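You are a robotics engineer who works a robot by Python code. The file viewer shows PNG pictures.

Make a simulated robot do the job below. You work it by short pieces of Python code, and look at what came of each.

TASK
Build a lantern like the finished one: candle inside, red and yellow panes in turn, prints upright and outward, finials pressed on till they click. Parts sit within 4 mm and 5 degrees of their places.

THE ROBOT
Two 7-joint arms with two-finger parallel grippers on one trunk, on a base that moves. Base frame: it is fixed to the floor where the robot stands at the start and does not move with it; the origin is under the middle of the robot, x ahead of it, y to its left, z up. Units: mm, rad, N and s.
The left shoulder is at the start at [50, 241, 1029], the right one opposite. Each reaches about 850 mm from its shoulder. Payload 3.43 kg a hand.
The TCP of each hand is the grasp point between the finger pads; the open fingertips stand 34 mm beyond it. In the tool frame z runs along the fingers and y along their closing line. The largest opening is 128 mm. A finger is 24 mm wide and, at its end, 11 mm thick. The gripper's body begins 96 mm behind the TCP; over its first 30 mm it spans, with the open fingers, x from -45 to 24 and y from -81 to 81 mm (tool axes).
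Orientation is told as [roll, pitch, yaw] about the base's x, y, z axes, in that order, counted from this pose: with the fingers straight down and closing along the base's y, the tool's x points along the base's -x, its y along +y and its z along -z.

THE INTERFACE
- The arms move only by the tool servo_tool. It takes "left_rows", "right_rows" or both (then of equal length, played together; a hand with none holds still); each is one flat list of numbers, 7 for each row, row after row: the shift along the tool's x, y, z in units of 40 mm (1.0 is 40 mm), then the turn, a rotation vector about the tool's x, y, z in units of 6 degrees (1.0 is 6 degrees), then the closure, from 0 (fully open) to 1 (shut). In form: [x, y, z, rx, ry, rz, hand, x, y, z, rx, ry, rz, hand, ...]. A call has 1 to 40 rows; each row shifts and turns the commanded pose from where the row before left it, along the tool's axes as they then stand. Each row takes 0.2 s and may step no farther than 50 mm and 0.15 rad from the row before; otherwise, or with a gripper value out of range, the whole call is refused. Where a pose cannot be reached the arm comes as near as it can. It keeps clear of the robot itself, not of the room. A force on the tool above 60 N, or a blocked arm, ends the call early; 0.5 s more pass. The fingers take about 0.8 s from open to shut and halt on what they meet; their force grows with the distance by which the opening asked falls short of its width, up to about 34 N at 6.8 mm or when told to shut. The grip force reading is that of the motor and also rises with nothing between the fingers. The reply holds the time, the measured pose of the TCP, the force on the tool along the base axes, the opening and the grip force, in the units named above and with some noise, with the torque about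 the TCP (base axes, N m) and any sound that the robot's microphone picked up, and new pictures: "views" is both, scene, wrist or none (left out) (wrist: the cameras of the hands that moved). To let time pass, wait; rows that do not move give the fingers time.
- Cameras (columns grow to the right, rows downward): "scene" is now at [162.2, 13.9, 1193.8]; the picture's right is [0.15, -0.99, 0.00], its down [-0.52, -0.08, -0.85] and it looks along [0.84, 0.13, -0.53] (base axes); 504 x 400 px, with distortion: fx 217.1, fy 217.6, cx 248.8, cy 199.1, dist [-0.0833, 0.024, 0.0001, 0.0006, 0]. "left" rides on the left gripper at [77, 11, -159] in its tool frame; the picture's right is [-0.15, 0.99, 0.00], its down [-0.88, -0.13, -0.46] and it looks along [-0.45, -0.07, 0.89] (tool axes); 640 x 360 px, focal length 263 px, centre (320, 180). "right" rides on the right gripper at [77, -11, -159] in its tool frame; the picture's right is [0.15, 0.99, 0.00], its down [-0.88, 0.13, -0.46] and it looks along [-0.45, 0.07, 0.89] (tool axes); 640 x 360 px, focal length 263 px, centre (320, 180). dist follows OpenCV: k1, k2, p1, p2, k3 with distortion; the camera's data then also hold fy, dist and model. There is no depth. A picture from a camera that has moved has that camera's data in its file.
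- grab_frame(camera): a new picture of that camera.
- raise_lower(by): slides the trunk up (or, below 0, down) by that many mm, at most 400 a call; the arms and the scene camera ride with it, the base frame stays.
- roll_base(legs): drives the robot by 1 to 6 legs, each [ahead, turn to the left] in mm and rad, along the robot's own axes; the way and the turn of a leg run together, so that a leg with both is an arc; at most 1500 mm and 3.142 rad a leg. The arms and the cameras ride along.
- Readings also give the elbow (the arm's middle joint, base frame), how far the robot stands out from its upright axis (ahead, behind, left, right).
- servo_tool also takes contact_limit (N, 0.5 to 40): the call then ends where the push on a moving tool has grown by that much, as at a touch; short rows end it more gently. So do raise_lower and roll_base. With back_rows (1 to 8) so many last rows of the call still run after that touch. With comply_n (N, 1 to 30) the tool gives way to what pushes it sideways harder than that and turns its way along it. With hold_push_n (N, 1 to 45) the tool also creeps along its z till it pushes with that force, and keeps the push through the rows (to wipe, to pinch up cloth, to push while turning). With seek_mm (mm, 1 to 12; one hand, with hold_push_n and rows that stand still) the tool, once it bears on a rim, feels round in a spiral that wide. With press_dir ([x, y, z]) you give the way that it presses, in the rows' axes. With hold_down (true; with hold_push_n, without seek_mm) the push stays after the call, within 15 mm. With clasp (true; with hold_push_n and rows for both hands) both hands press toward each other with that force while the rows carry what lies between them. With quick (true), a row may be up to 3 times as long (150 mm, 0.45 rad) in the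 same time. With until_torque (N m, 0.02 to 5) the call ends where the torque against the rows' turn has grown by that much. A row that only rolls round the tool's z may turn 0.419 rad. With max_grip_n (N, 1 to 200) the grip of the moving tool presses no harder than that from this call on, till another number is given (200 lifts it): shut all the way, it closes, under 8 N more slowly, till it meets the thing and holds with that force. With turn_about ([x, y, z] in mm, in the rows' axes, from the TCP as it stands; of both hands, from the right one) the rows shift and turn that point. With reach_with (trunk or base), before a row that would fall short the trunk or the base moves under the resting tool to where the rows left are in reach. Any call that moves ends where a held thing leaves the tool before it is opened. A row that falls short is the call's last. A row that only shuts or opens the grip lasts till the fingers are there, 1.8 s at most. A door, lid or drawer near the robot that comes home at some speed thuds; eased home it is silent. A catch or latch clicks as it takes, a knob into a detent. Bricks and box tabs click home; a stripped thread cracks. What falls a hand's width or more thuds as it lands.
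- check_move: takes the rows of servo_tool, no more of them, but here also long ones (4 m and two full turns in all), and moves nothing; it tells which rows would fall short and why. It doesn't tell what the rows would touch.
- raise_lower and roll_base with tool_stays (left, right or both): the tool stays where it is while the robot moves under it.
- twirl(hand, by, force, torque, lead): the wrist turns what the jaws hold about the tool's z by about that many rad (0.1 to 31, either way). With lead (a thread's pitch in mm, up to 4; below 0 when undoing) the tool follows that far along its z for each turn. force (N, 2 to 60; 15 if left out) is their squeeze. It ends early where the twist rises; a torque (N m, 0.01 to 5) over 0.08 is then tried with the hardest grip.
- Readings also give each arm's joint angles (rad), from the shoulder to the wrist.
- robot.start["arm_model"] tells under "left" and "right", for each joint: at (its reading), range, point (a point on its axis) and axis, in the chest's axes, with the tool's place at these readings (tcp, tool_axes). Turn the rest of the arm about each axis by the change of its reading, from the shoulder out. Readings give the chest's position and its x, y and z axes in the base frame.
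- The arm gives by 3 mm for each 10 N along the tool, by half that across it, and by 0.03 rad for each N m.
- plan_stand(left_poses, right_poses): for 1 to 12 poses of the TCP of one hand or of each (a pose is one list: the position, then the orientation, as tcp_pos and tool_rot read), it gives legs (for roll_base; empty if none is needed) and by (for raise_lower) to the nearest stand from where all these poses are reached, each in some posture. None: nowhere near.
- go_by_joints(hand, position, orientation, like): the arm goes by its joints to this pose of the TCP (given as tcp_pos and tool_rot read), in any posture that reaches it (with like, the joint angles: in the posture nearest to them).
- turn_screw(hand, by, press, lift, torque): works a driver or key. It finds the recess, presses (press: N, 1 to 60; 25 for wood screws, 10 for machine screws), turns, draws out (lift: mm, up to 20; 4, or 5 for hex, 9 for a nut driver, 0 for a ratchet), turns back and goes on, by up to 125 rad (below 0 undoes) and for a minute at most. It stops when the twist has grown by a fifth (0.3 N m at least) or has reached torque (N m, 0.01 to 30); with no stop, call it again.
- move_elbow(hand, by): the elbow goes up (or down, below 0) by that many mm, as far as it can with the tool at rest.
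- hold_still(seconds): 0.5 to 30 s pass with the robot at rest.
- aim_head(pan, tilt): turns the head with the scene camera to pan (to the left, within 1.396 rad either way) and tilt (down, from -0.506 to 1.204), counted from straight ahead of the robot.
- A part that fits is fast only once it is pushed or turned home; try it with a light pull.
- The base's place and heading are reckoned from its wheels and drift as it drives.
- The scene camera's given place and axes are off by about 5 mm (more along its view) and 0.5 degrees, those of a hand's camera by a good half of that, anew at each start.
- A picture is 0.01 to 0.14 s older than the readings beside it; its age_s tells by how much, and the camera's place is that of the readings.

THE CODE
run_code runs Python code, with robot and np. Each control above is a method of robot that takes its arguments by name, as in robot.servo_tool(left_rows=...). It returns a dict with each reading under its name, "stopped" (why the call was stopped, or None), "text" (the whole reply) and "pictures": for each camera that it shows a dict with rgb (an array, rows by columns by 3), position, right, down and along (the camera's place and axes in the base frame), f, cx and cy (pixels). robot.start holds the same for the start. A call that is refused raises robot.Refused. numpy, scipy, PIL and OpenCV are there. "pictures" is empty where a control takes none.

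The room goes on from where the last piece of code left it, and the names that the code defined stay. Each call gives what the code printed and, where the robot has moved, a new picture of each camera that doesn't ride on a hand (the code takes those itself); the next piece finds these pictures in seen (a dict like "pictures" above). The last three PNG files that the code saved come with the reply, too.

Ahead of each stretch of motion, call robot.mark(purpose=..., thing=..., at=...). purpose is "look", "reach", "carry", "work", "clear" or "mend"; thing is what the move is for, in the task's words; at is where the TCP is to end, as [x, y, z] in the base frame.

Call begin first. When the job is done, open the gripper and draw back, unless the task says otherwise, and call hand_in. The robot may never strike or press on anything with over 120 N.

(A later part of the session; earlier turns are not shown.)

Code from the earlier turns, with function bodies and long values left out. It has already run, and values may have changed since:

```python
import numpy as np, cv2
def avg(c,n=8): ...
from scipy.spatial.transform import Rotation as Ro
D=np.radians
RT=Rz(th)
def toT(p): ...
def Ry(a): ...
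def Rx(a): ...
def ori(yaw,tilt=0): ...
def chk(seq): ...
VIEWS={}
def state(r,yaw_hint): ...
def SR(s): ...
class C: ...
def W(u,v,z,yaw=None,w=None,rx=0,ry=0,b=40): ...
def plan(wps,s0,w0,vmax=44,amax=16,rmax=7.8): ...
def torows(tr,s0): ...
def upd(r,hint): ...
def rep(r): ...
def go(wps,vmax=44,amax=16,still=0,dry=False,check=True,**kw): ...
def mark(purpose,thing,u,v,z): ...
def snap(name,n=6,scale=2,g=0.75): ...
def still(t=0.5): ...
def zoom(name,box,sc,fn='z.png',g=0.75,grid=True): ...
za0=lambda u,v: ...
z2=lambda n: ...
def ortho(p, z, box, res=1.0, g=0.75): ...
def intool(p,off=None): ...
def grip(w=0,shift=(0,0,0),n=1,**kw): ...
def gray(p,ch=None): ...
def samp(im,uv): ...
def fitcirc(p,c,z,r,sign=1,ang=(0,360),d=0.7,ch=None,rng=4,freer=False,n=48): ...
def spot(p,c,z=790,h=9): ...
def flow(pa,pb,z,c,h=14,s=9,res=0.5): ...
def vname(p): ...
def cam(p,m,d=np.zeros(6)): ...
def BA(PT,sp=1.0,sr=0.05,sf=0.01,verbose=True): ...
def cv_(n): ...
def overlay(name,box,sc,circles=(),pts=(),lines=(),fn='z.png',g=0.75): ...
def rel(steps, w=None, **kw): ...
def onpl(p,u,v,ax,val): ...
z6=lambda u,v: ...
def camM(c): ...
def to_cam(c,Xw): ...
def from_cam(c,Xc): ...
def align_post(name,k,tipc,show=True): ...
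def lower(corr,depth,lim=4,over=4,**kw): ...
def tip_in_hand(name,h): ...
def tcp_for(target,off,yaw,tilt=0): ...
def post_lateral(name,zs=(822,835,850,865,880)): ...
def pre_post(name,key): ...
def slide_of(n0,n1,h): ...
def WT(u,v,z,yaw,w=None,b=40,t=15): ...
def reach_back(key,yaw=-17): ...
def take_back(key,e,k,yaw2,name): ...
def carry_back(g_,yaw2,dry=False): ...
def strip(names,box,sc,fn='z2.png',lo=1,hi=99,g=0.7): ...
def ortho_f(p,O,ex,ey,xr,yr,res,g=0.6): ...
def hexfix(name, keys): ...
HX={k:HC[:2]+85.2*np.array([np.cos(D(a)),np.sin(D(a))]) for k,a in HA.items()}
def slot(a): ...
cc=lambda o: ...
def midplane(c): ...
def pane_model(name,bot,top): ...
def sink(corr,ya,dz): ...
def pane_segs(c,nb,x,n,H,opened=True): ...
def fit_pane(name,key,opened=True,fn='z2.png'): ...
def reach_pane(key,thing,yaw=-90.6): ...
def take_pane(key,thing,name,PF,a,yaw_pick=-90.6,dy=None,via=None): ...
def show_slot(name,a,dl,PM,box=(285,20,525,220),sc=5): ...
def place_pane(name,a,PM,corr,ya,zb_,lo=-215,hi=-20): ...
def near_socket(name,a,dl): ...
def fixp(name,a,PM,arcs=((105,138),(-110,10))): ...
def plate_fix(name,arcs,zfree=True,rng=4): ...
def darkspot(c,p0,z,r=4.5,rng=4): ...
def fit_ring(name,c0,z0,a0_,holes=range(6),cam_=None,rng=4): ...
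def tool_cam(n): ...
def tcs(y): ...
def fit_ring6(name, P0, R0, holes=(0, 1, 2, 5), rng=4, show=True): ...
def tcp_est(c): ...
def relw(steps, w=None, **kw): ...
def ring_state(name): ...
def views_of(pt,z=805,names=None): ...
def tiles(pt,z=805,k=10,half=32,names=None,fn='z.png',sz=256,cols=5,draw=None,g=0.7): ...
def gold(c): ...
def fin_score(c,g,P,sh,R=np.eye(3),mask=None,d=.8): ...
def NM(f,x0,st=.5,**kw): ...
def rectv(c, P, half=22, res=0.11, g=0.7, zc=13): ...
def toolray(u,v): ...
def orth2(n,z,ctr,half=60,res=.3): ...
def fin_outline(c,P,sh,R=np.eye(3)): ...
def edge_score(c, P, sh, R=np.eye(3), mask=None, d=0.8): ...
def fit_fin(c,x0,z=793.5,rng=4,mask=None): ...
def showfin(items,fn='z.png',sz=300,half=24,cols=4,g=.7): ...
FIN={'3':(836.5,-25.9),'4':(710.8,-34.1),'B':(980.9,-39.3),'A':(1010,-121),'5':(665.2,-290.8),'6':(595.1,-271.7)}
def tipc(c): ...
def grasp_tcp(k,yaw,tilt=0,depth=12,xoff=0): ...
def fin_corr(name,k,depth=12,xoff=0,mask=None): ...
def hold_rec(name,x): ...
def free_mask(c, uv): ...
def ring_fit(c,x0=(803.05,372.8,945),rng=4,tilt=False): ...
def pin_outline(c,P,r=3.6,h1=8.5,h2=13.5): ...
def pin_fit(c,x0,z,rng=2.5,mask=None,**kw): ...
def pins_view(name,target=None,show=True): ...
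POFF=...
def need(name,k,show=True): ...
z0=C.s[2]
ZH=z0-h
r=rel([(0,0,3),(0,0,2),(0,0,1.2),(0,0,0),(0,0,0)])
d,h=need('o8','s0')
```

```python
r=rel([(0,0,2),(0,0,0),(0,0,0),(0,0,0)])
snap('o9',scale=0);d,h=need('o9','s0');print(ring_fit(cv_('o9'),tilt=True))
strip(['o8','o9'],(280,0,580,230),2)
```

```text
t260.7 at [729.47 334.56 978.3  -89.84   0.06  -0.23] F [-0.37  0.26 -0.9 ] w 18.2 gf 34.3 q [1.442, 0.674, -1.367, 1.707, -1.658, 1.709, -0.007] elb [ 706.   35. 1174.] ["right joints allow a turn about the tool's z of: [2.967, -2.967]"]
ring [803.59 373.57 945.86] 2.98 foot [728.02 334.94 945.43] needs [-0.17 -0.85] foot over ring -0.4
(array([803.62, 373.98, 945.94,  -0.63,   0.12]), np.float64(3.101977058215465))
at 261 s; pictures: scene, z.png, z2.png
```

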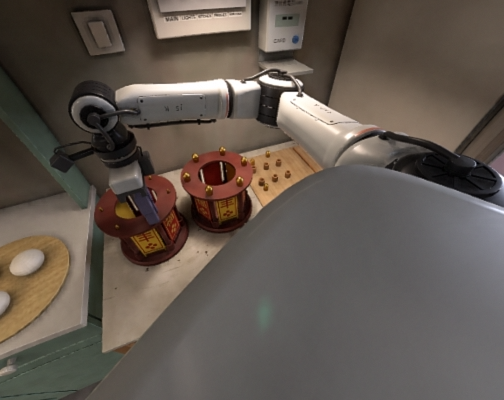

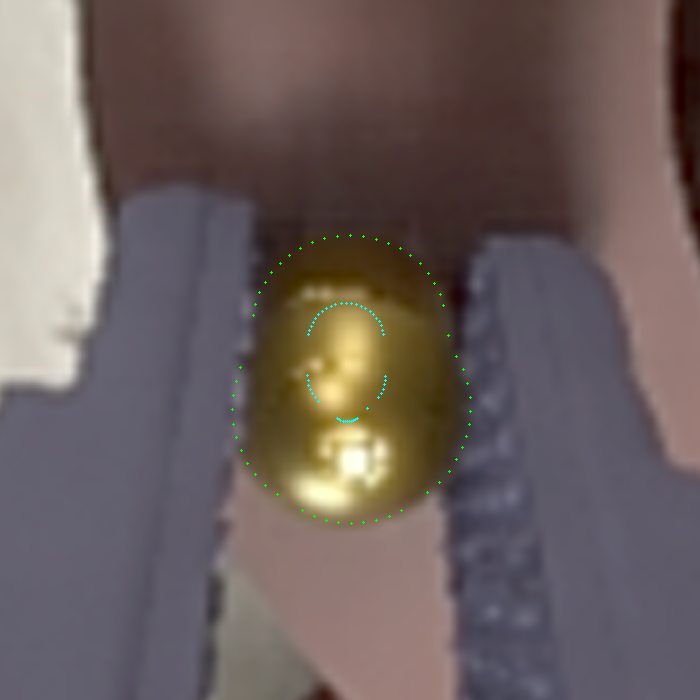

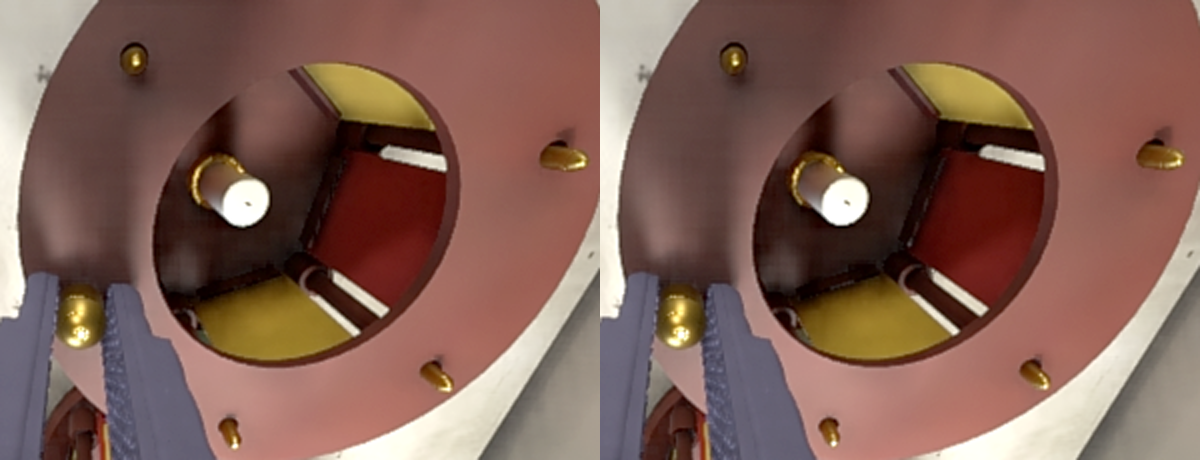

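```python
mark('clear','finial',C.s[0],C.s[1],1035)
g_=1-29/128
rows=list(SR(C.s).T@np.array([0,0,-2.5])/40)+[0,0,0,1]+[0,0,0,0,0,0,g_]*2
r=robot.servo_tool(right_rows=[float(x) for x in rows]);C.w=29;upd(r,C.s[3]);rep(r)
snap('o10',scale=2);print(ring_fit(cv_('o10'),tilt=True))
def joints_dry(path):
    tr=plan(path,C.s,C.w);rows=torows(tr,C.s);print(len(tr),robot.check_move(right_rows=rows[:280])['text'])
for k in '56':
  for yaw in (-90,-70,-110):
    g=grasp_tcp(k,yaw);print(k,yaw,g)
    joints_dry([W(C.s[0],C.s[1],1035,-90,29),W(712,50,1030,yaw,29,b=70),W(g[0],g[1]+20,960,yaw,29,b=80),W(g[0],g[1],g[2]+27,yaw,29,b=5),W(*g,yaw)])
```

```text
t261.8 at [729.58 333.94 976.9  -89.84   0.06  -0.23] F [-0.04  0.41 -0.5 ] w 29.1 gf 0.0 q [1.436, 0.674, -1.368, 1.707, -1.662, 1.705, -0.007] elb [ 710.   36. 1174.] ["right joints allow a turn about the tool's z of: [2.967, -2.967]"]
(array([804.95, 373.46, 945.77,  -0.02,  -0.29]), np.float64(3.01524677322212))
5 -90 [ 666.4 -293.1  824.7]
20 every row is in reach
5 -70 [ 667.11 -292.55  824.7 ]
20 every row is in reach
5 -110 [ 665.54 -293.37  824.7 ]
20 every row is in reach
6 -90 [ 596.3 -274.   824.7]
20 every row is in reach
6 -70 [ 597.01 -273.45  824.7 ]
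20 every row is in reach
6 -110 [ 595.44 -274.27  824.7 ]
20 every row is in reach
at 262 s; pictures: scene, r.png
```

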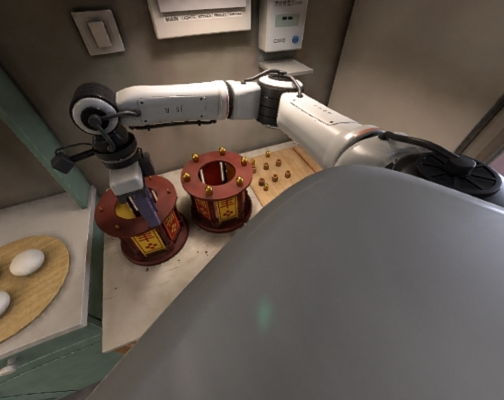

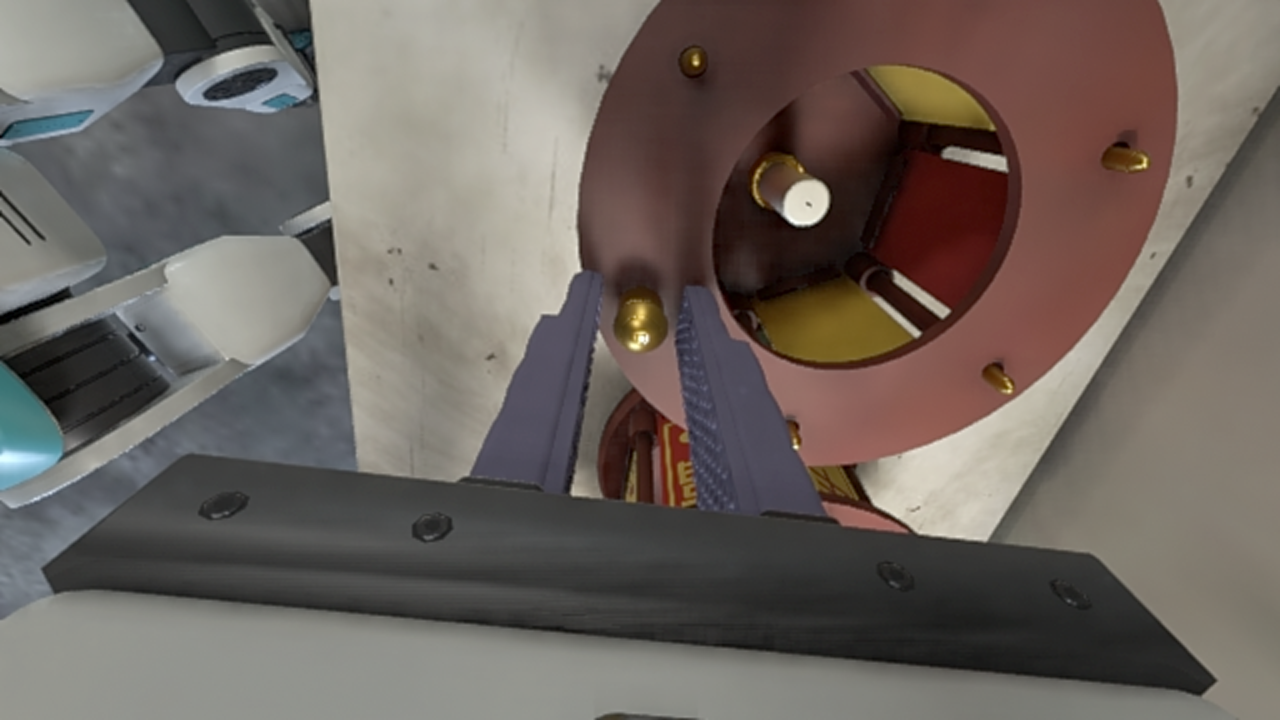

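```python
g=grasp_tcp('5',-90)
mark('reach','finial',*g)
go([W(C.s[0],C.s[1],1035,-90,29),W(712,50,1030,-90,29,b=70),W(g[0],g[1]+15,950,-90,29,b=90),W(g[0],g[1],g[2]+30,-90,29)],still=1)
snap('p1');x5,d5=fin_corr('p1','5')
```

```text
t266.0 at [ 668.39 -294.37  851.3   -89.9    -0.23    0.23] F [ 1.1  -0.06  0.4 ] w 29.1 gf 0.0 q [1.538, 2.196, -1.939, 1.581, -1.55, 1.18, -1.648] elb [ 395. -252. 1204.] ["right joints allow a turn about the tool's z of: [4.538, -1.222]"]
finial [ 665.17 -290.96] 0.138 move [ -2.39  -0.17 -27.22]
at 266 s; pictures: scene, r.png, z.png
```

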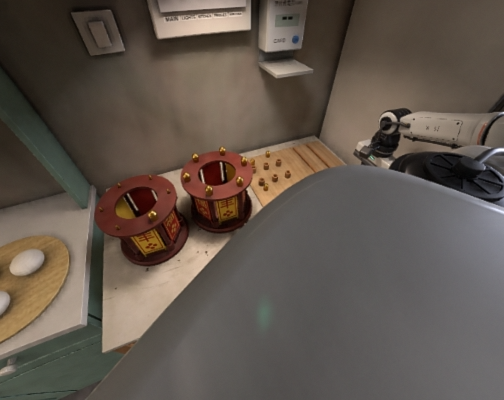

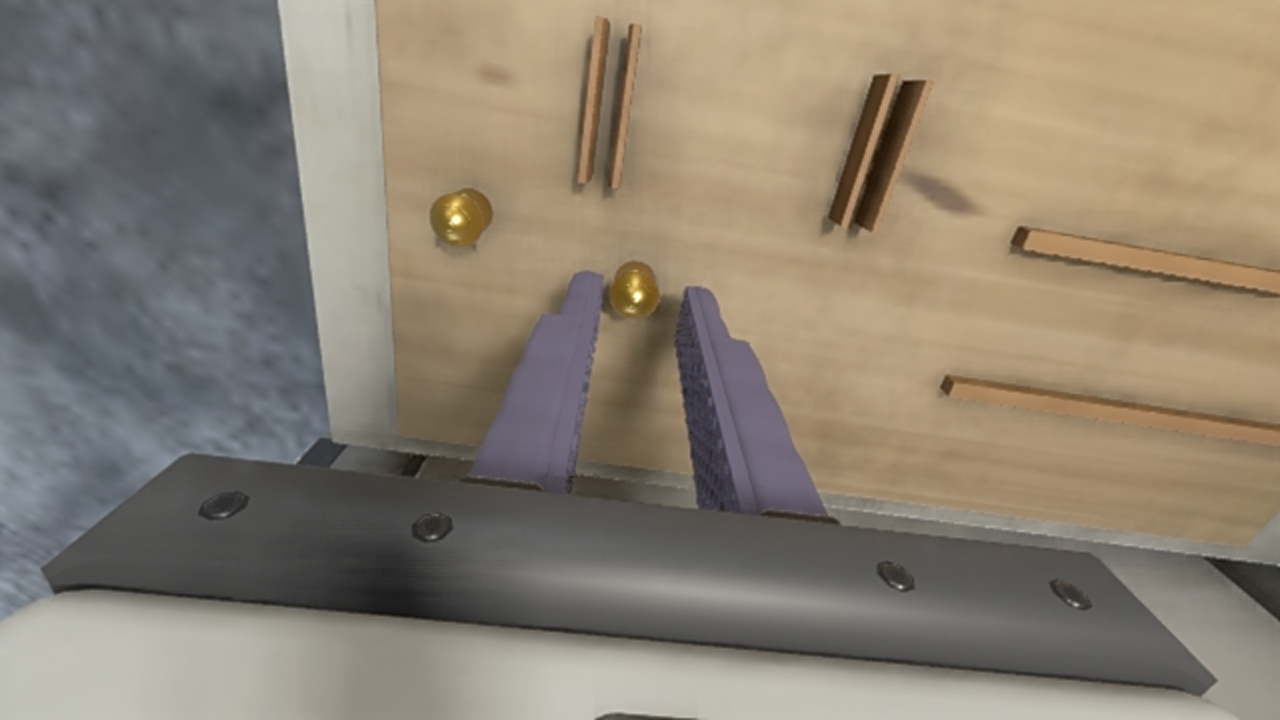

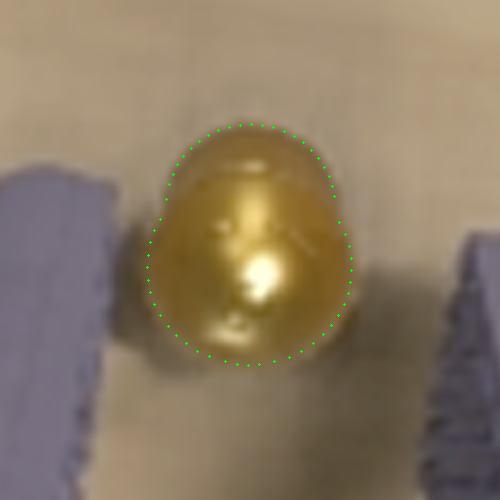

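```python
def pick_fin(k,d,pre,depth=12,xoff=0,zadd=.7):
    dz=d[2]+zadd
    r=rel([(d[0]*.8,d[1]*.8,dz*.35),(d[0]*.2,d[1]*.2,dz*.35),(0,0,dz*.2),(0,0,dz*.1)],contact_limit=6)
    if r['stopped']: snap(pre+'2');return None
    snap(pre+'2',scale=0);x,d2=fin_corr(pre+'2',k,depth,xoff)
    ny=SR(C.s)[:,1];e=float(d2@ny);print('off the middle by %.1f'%e)
    if abs(e)>2.5: return None
    grip(0,shift=ny*e if abs(e)>.7 else (0,0,0),n=2 if abs(e)<=.7 else 1)
    if C.r['right_finger_force']<25: grip(0,n=1)
    snap(pre+'3',scale=0);c=cv_(pre+'3');x3,q=fit_fin(c,x,rng=2);print('before',x,'after',x3,round(q,3))
    showfin([(cv_(pre+'2'),[*x,793.5]),(c,[*x3,793.5])],sz=600);hold_rec(pre+'3',x3);return x3
FIN['6']=tuple((fit_fin(cv_('p1'),FIN['6'])[0]+np.array(FIN['6']))/2);print(FIN['6'])
x=pick_fin('5',d5,'p')
```

```text
(np.float64(595.2616330146791), np.float64(-271.82824988365167))
t267.5 at [ 664.45 -292.98  824.4   -89.9    -0.11    0.23] F [ 0.76 -0.32 -0.7 ] w 29.1 gf 0.1 q [1.557, 2.173, -2.035, 1.555, -1.55, 1.098, -1.649] elb [ 403. -253. 1198.] ["right joints allow a turn about the tool's z of: [4.538, -1.222]"]
finial [ 664.87 -289.74] 0.123 move [ 0.91 -0.11  0.36]
off the middle by 0.9
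t268.5 at [ 666.13 -293.23  824.4   -89.9    -0.11    0.23] F [-0.26 -0.37 -0.1 ] w 18.7 gf 34.2 q [1.557, 2.169, -2.035, 1.552, -1.55, 1.1, -1.649] elb [ 403. -253. 1198.] ["right joints allow a turn about the tool's z of: [4.538, -1.222]"]
before [ 664.87 -289.74] after [ 664.73 -288.38] 0.135
foot in tool axes [ 4.73 -1.33 30.92]
at 269 s; pictures: scene, z.png
```

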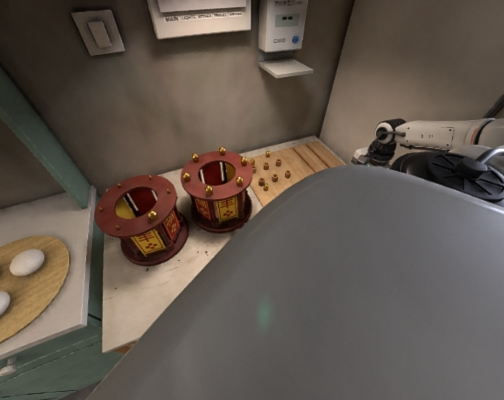

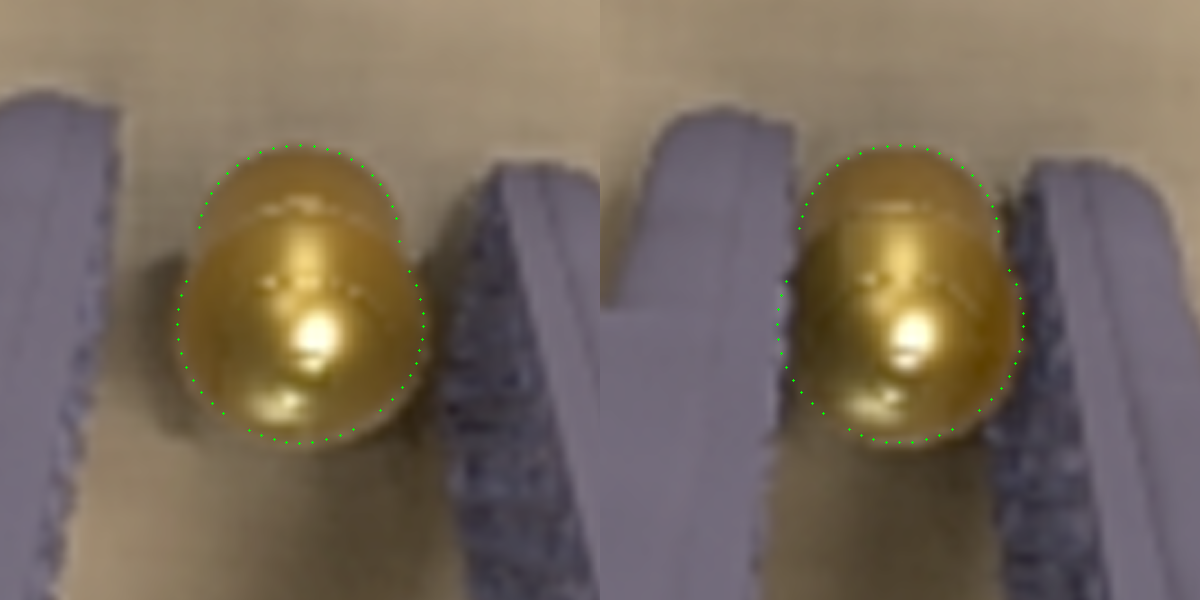

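```python
def set_off(name):
    c=cv_(name);C.off=SR(c['s']).T@(from_cam(c,C.fc)-tcp_est(c));print('off',C.off)
set_off('p3')
tg=tcp_for([*(HX['s2']+[0,1.5]),973],C.off,-90);print(tg)
mark('carry','finial',tg[0],tg[1],tg[2]-28)
go([W(C.s[0],C.s[1]+5,930,-90,b=80),W(750,-40,1040,-90,b=80),W(tg[0]-4,tg[1]-15,1040,-90,b=35),W(*tg,-90)],still=1)
snap('p4');d,h=need('p4','s2')
```

```text
off [ 3.5  -0.24 30.76]
[ 875.29  325.04 1003.76]
t272.9 at [ 875.24  323.59 1004.4   -89.95    0.      0.  ] F [-0.58  0.89  1.  ] w 18.7 gf 33.5 q [1.508, 0.539, -1.307, 1.052, -1.735, 1.744, -0.532] elb [ 709.   79. 1194.] ["right joints allow a turn about the tool's z of: [3.491, -2.443]"]
ring [805.85 373.5  945.32] 2.82 foot [875.26 327.85 973.58] needs [1.69 0.19] foot over ring 28.3
at 273 s; pictures: scene, r.png, z.png
```

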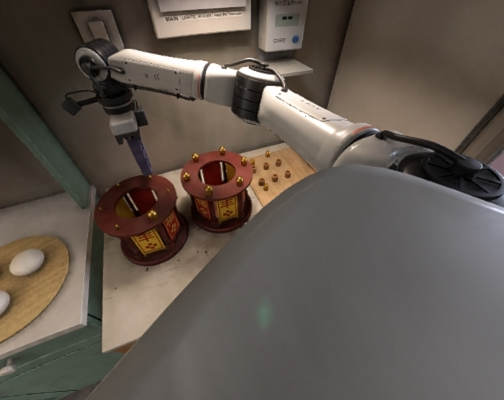

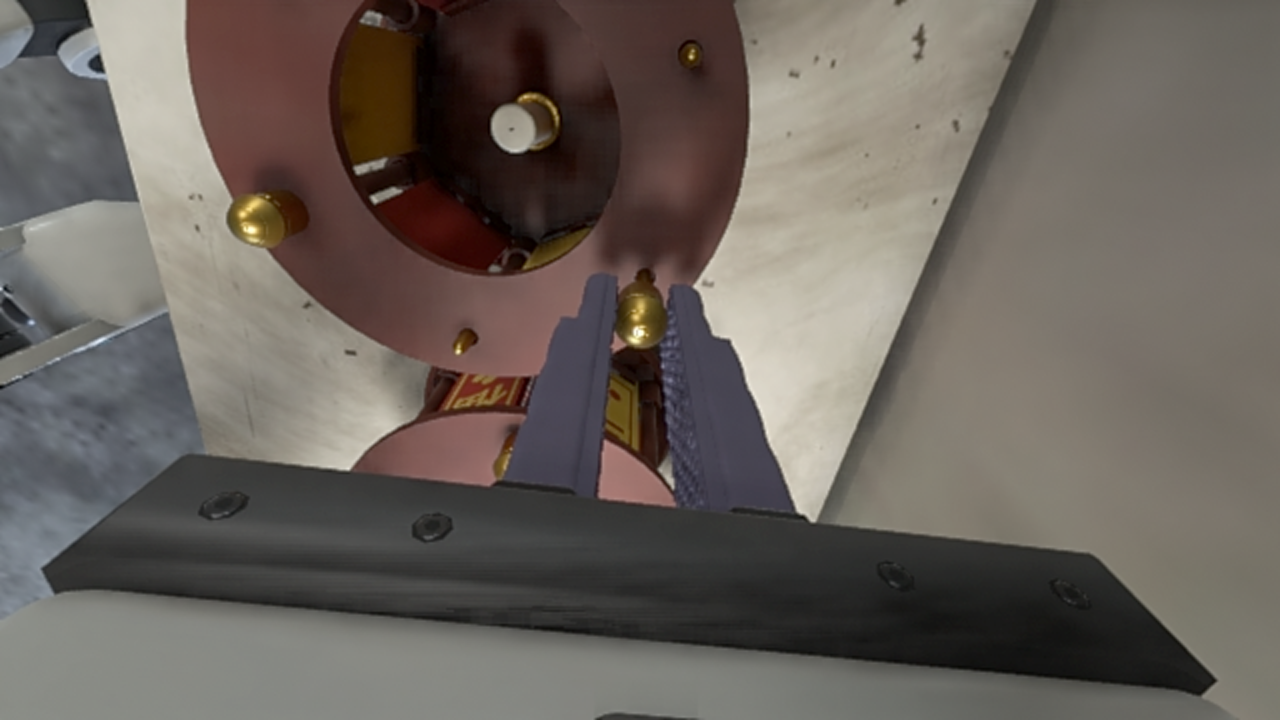

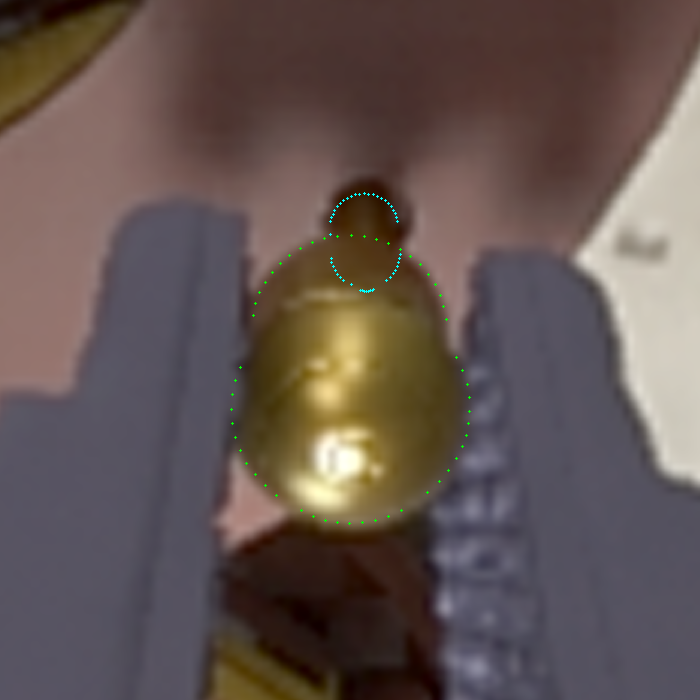

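```python
def seat(d,h,k,pre,over=2.5):
    ZH=C.s[2]-h;mark('work','finial',C.s[0]+d[0],C.s[1]+d[1],ZH)
    rest=h+over-9;n=int(np.ceil((rest-6)/4.5))
    r=rel([(d[0]*.7,d[1]*.7,-4.5),(d[0]*.3,d[1]*.3,-4.5)]+[(0,0,-(rest-6)/n)]*n+[(0,0,-2)]*3,contact_limit=5)
    snap(pre+'5',scale=0);d2,h2=need(pre+'5',k);print('above home by reading',round(C.s[2]-ZH,1))
    return d2,h2
def press(k,pre,dz=6.5,lim=18,lat=(0,0)):
    r=rel([(lat[0]/4,lat[1]/4,-dz/4)]*4,contact_limit=lim)
    snap(pre+'6',scale=0);need(pre+'6',k);return r
d2,h2=seat((1.6,.5),h,'s2','p')
if h2<2.5 and 'heard' not in C.r: r=press('s2','p')
```

```text
t275.2 at [877.11 325.34 975.9  -89.9    0.17   0.17] F [ 0.76 -0.32  4.7 ] w 18.7 gf 34.1 q [1.461, 0.541, -1.319, 1.052, -1.752, 1.689, -0.536] elb [ 707.   79. 1176.] ["right joints allow a turn about the tool's z of: [3.491, -2.443]", 'heard: snap']
ring [806.01 373.83 944.75] 2.76 foot [876.82 329.09 945.11] needs [ 0.29 -0.72] foot over ring 0.4
above home by reading -0.2
at 275 s; pictures: scene, z.png
```

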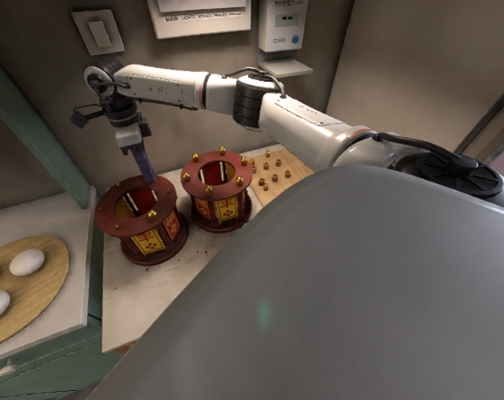

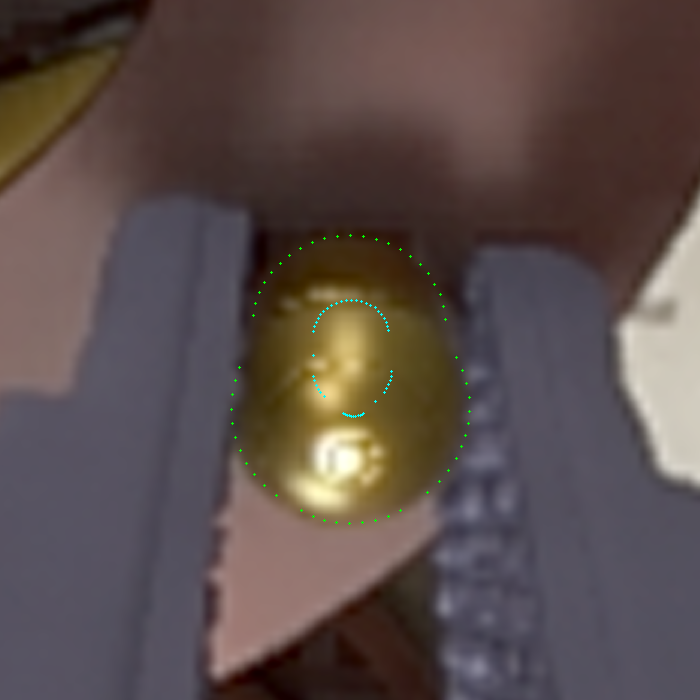

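```python
def pull(k,pre,extra=2.2):
    Fz=(RT.T@np.array(C.r['right_ft_force']))[2];up=max(0,Fz)*.48+extra
    c0=toT(avg('right',6));c0['s']=C.s.copy();VIEWS[pre+'7']=c0;x0=ring_fit(cv_(pre+'7'),tilt=True)[0]
    r=rel([(0,0,up/2)]*2+[(0,0,0)]*3)
    snap(pre+'8',scale=0);x1=ring_fit(cv_(pre+'8'),tilt=True)[0]
    def gap(n,x):
        c=cv_(n);Pf=from_cam(c,C.fc);nn=Ro.from_rotvec([D(x[3]),D(x[4]),0]).as_matrix()[:,2];return (Pf-x[:3])@nn
    print('ring before',x0,'after',x1,'foot over ring before %.1f after %.1f'%(gap(pre+'7',x0),gap(pre+'8',x1)));return r
def let_go(dz=-2.5,w=29):
    g_=1-w/128
    rows=list(SR(C.s).T@np.array([0,0,dz])/40)+[0,0,0,1]+[0,0,0,0,0,0,g_]*2
    r=robot.servo_tool(right_rows=[float(x) for x in rows]);C.w=w;upd(r,C.s[3]);rep(r);assert r['right_width']>w-3
pull('s2','p');strip(['p7','p8'],(80,0,400,230),2)
```

```text
t276.3 at [877.52 325.38 977.8  -89.9    0.17   0.06] F [ 0.48  0.53 -1.2 ] w 18.7 gf 34.0 q [1.466, 0.541, -1.318, 1.056, -1.751, 1.695, -0.532] elb [ 707.   77. 1178.] ["right joints allow a turn about the tool's z of: [3.491, -2.443]"]
ring before [805.92 373.95 944.96  -0.14  -0.32] after [805.66 372.52 946.12  -0.15  -1.04] foot over ring before -0.4 after -0.2
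at 276 s; pictures: scene, z2.png
```

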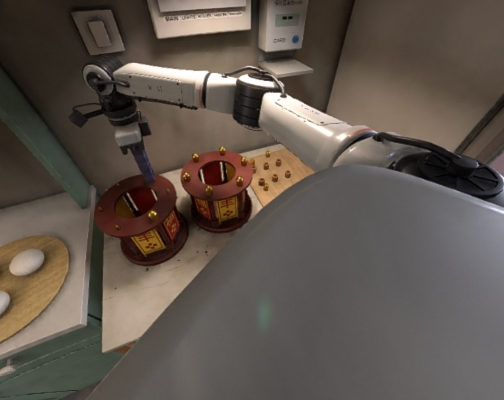

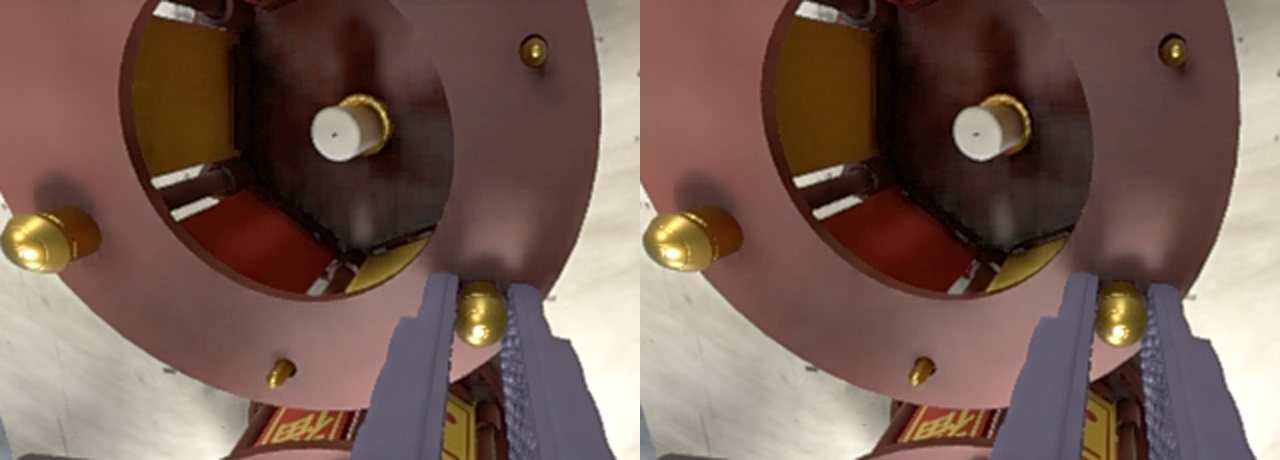

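```python
mark('clear','finial',C.s[0],C.s[1],1040)
let_go(-2.8)
snap('p9',scale=0);print(ring_fit(cv_('p9'),tilt=True))
g=grasp_tcp('6',-90)
mark('reach','finial',*g)
go([W(C.s[0],C.s[1],1040,-90,29),W(735,10,1035,-90,29,b=70),W(g[0]+8,g[1]+15,950,-90,29,b=90),W(g[0]-1,g[1],g[2]+30,-90,29)],still=1)
snap('q1');x6,d6=fin_corr('q1','6')
```

```text
t277.8 at [877.22 324.71 975.8  -89.9    0.11   0.06] F [-0.33 -0.15 -0.4 ] w 29.2 gf 0.0 q [1.461, 0.541, -1.319, 1.054, -1.752, 1.691, -0.534] elb [ 707.   78. 1180.] ["right joints allow a turn about the tool's z of: [3.491, -2.443]"]
(array([805.44, 374.42, 944.82,  -0.08,  -0.42]), np.float64(2.78617003615402))
t282.3 at [ 594.24 -274.9   854.6   -90.41    0.     -0.11] F [-1.08 -0.45 -0.5 ] w 29.2 gf 0.1 q [1.499, 2.44, -1.939, 1.848, -1.635, 1.157, -1.604] elb [ 322. -244. 1213.] ["right joints allow a turn about the tool's z of: [4.538, -1.396]"]
finial [ 594.59 -271.58] 0.136 move [  3.     0.98 -30.31]
at 282 s; pictures: scene, r.png, z.png
```

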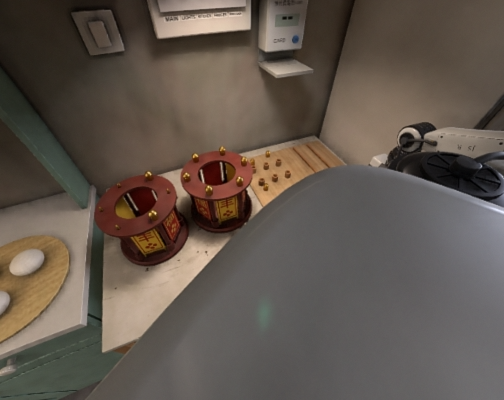

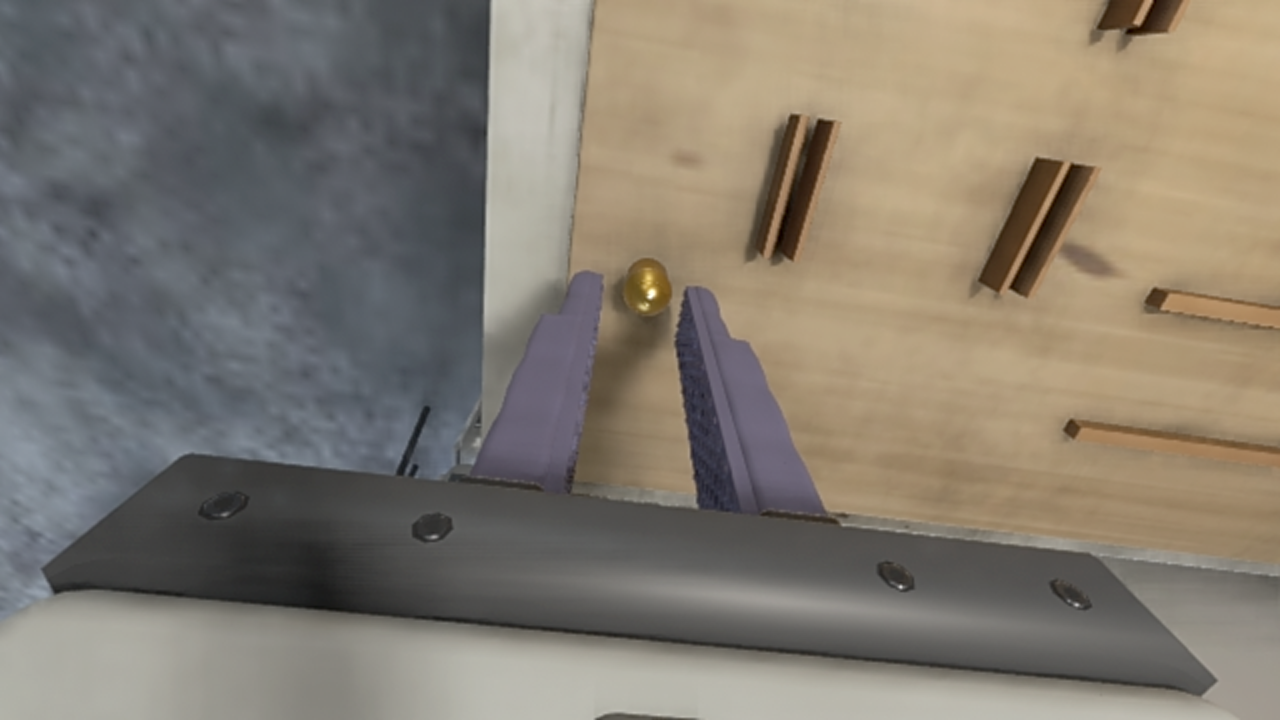

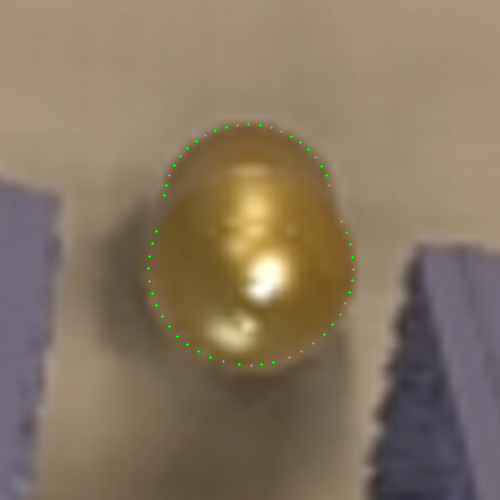

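```python
x=pick_fin('6',d6*[.85,.8,1],'q')
```

```text
t283.9 at [ 596.62 -273.84  826.1   -90.41    0.     -0.11] F [-0.88 -0.48 -0.1 ] w 29.2 gf 0.1 q [1.531, 2.396, -2.035, 1.806, -1.665, 1.086, -1.588] elb [ 330. -248. 1204.] ["right joints allow a turn about the tool's z of: [4.538, -1.396]"]
finial [ 594.47 -270.43] 0.118 move [-0.09 -0.52 -1.21]
off the middle by -0.1
t284.6 at [ 596.45 -272.3   826.3   -90.41    0.     -0.11] F [-0.31 -0.05  0.1 ] w 18.1 gf 34.3 q [1.529, 2.395, -2.035, 1.81, -1.667, 1.086, -1.585] elb [ 337. -248. 1205.] ["right joints allow a turn about the tool's z of: [4.538, -1.396]"]
before [ 594.47 -270.43] after [ 594.76 -271.03] 0.139
foot in tool axes [ 1.33 -1.7  32.8 ]
at 285 s; pictures: scene, z.png
```

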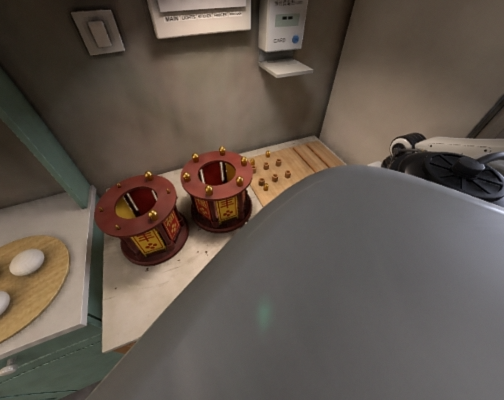

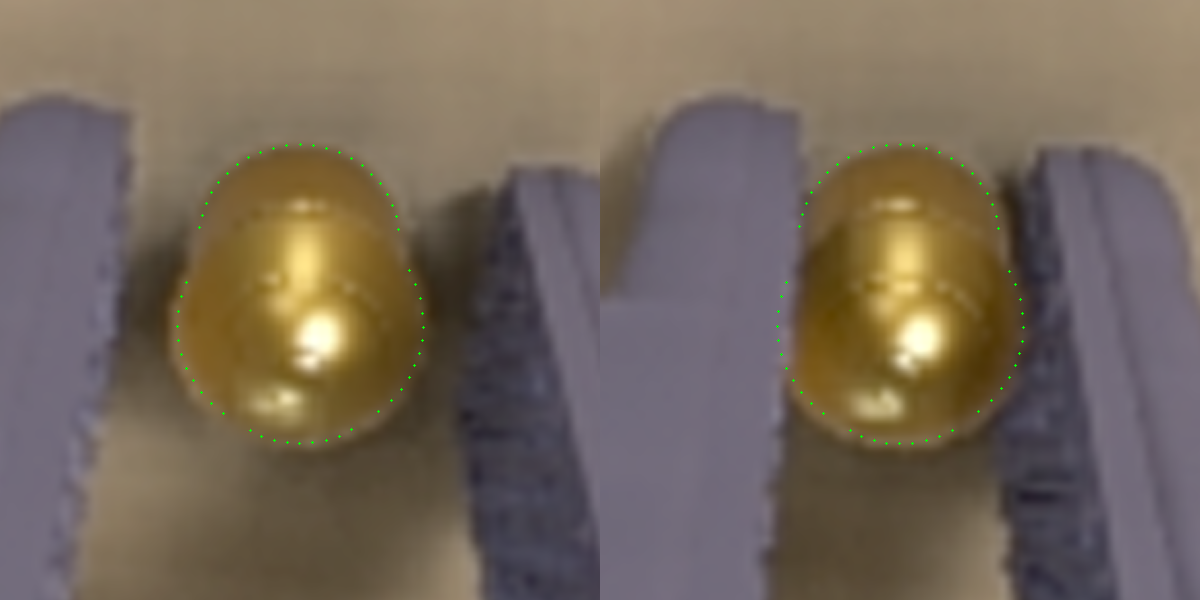

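```python
hold_rec('q3',x+[.3,-.3]);set_off('q3')
tg=tcp_for([*(HX['s1']+[.8,2]),973],C.off,-90);print(tg)
mark('carry','finial',tg[0],tg[1],tg[2]-28)
go([W(C.s[0]+3,C.s[1]+5,930,-90,b=80),W(690,-30,1040,-90,b=80),W(tg[0]-3,tg[1]-10,1042,-90,b=35),W(*tg,-90)],still=1)
snap('q4');d,h=need('q4','s1')
```

```text
foot in tool axes [ 1.03 -1.4  32.8 ]
off [ 1.65  0.07 32.08]
[ 800.28  287.92 1005.08]
t288.9 at [ 796.83  286.98 1005.5   -89.78   -0.06    0.06] F [ 0.09  0.59 -0.6 ] w 18.1 gf 34.3 q [1.459, 0.771, -1.292, 1.564, -1.653, 1.77, -0.251] elb [ 706.    6. 1188.] ["right joints allow a turn about the tool's z of: [3.316, -2.618]"]
ring [804.94 372.37 945.83] 2.91 foot [795.83 288.05 973.78] needs [ 5.31 -0.31] foot over ring 27.9
at 289 s; pictures: scene, r.png, z.png
```

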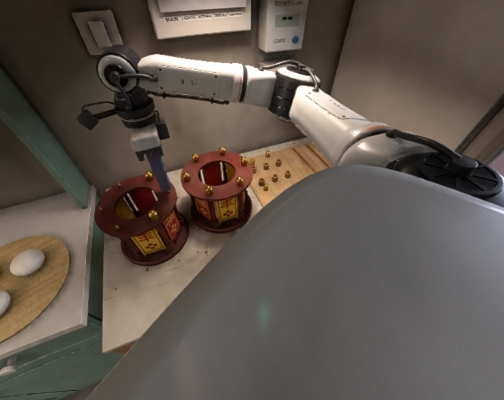

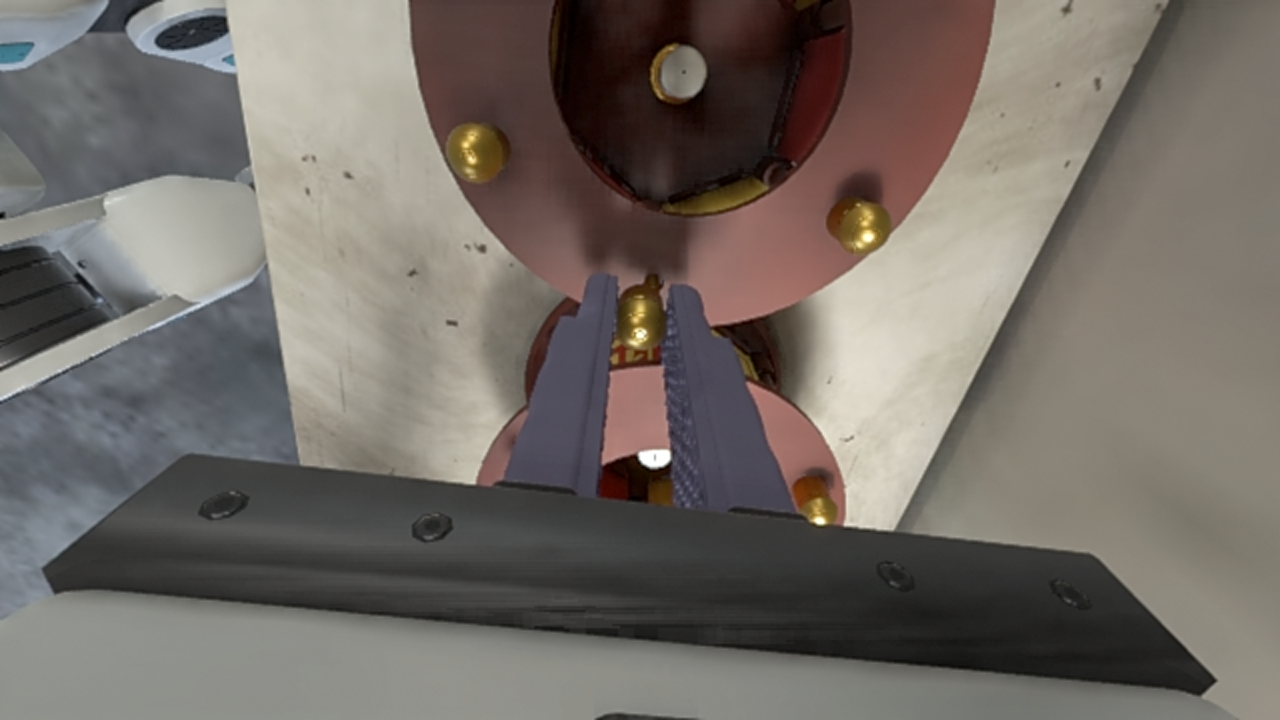

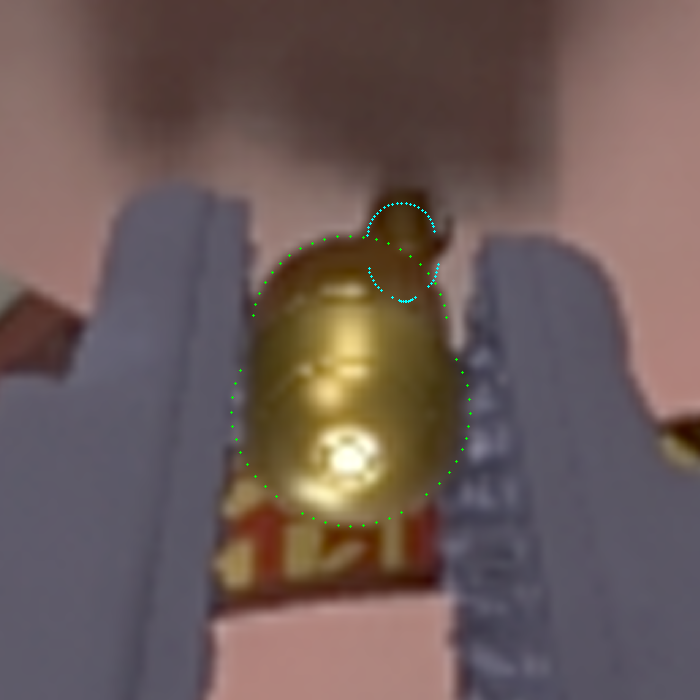

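```python
POFF['s1']=POFF['s1']+[.1,.9]
rel([(3.6,.5,-4),(1.4,.2,-4)],contact_limit=4)
snap('q4b',scale=0);d,h=need('q4b','s1')
```

```text
t289.7 at [803.17 288.87 997.9  -89.9   -0.06   0.06] F [0.34 0.25 0.6 ] w 18.1 gf 34.2 q [1.447, 0.764, -1.299, 1.536, -1.665, 1.752, -0.272] elb [ 704.   11. 1182.] ["right joints allow a turn about the tool's z of: [3.316, -2.618]"]
ring [805.34 372.4  945.46] 2.83 foot [802.42 289.25 965.21] needs [-0.78 -0.57] foot over ring 19.8
at 290 s; pictures: scene, z.png
```

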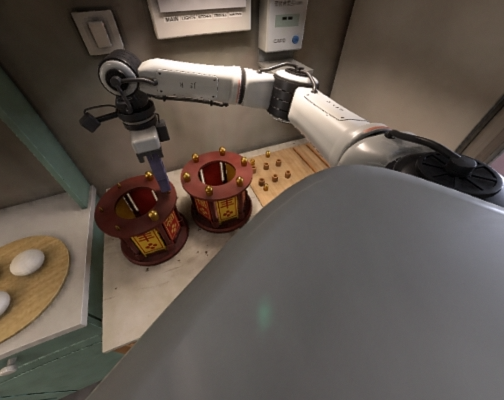

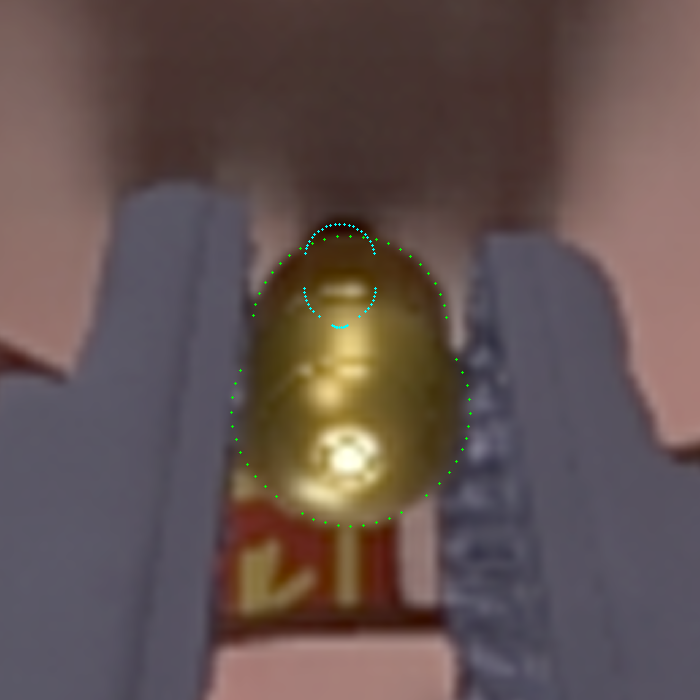

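```python
d2,h2=seat((-.9,-.4),h,'s1','q',over=3)
snapped='heard' in C.r
if h2<2.5 and not snapped:
    r=press('s1','q',dz=4);snapped='heard' in r
print('snapped',snapped)
if snapped: pull('s1','q')
```

```text
t291.9 at [801.15 288.16 978.3  -89.78  -0.17   0.  ] F [0.01 0.1  0.4 ] w 18.1 gf 33.9 q [1.412, 0.77, -1.311, 1.546, -1.686, 1.716, -0.271] elb [ 704.    5. 1175.] ["right joints allow a turn about the tool's z of: [3.316, -2.618]", 'heard: snap', "stopped in row 7 (right hand): the force on the tool changed by as much as was asked; the commanded pose now lies on the row's line, as far along as the tool got"]
ring [805.84 372.38 944.91] 2.66 foot [801.63 288.79 944.64] needs [ 0.52 -0.14] foot over ring -0.3
above home by reading 0.2
snapped True
t293.0 at [801.49 288.42 980.2  -89.78  -0.17   0.06] F [ 0.49 -0.78 -1.6 ] w 18.1 gf 33.7 q [1.414, 0.77, -1.311, 1.548, -1.684, 1.719, -0.269] elb [ 704.    6. 1174.] ["right joints allow a turn about the tool's z of: [3.316, -2.618]"]
ring before [805.65 372.33 944.87   0.1   -0.35] after [804.03 372.24 945.55  -0.57  -0.57] foot over ring before -0.1 after -0.0
at 293 s; pictures: scene, z.png
```

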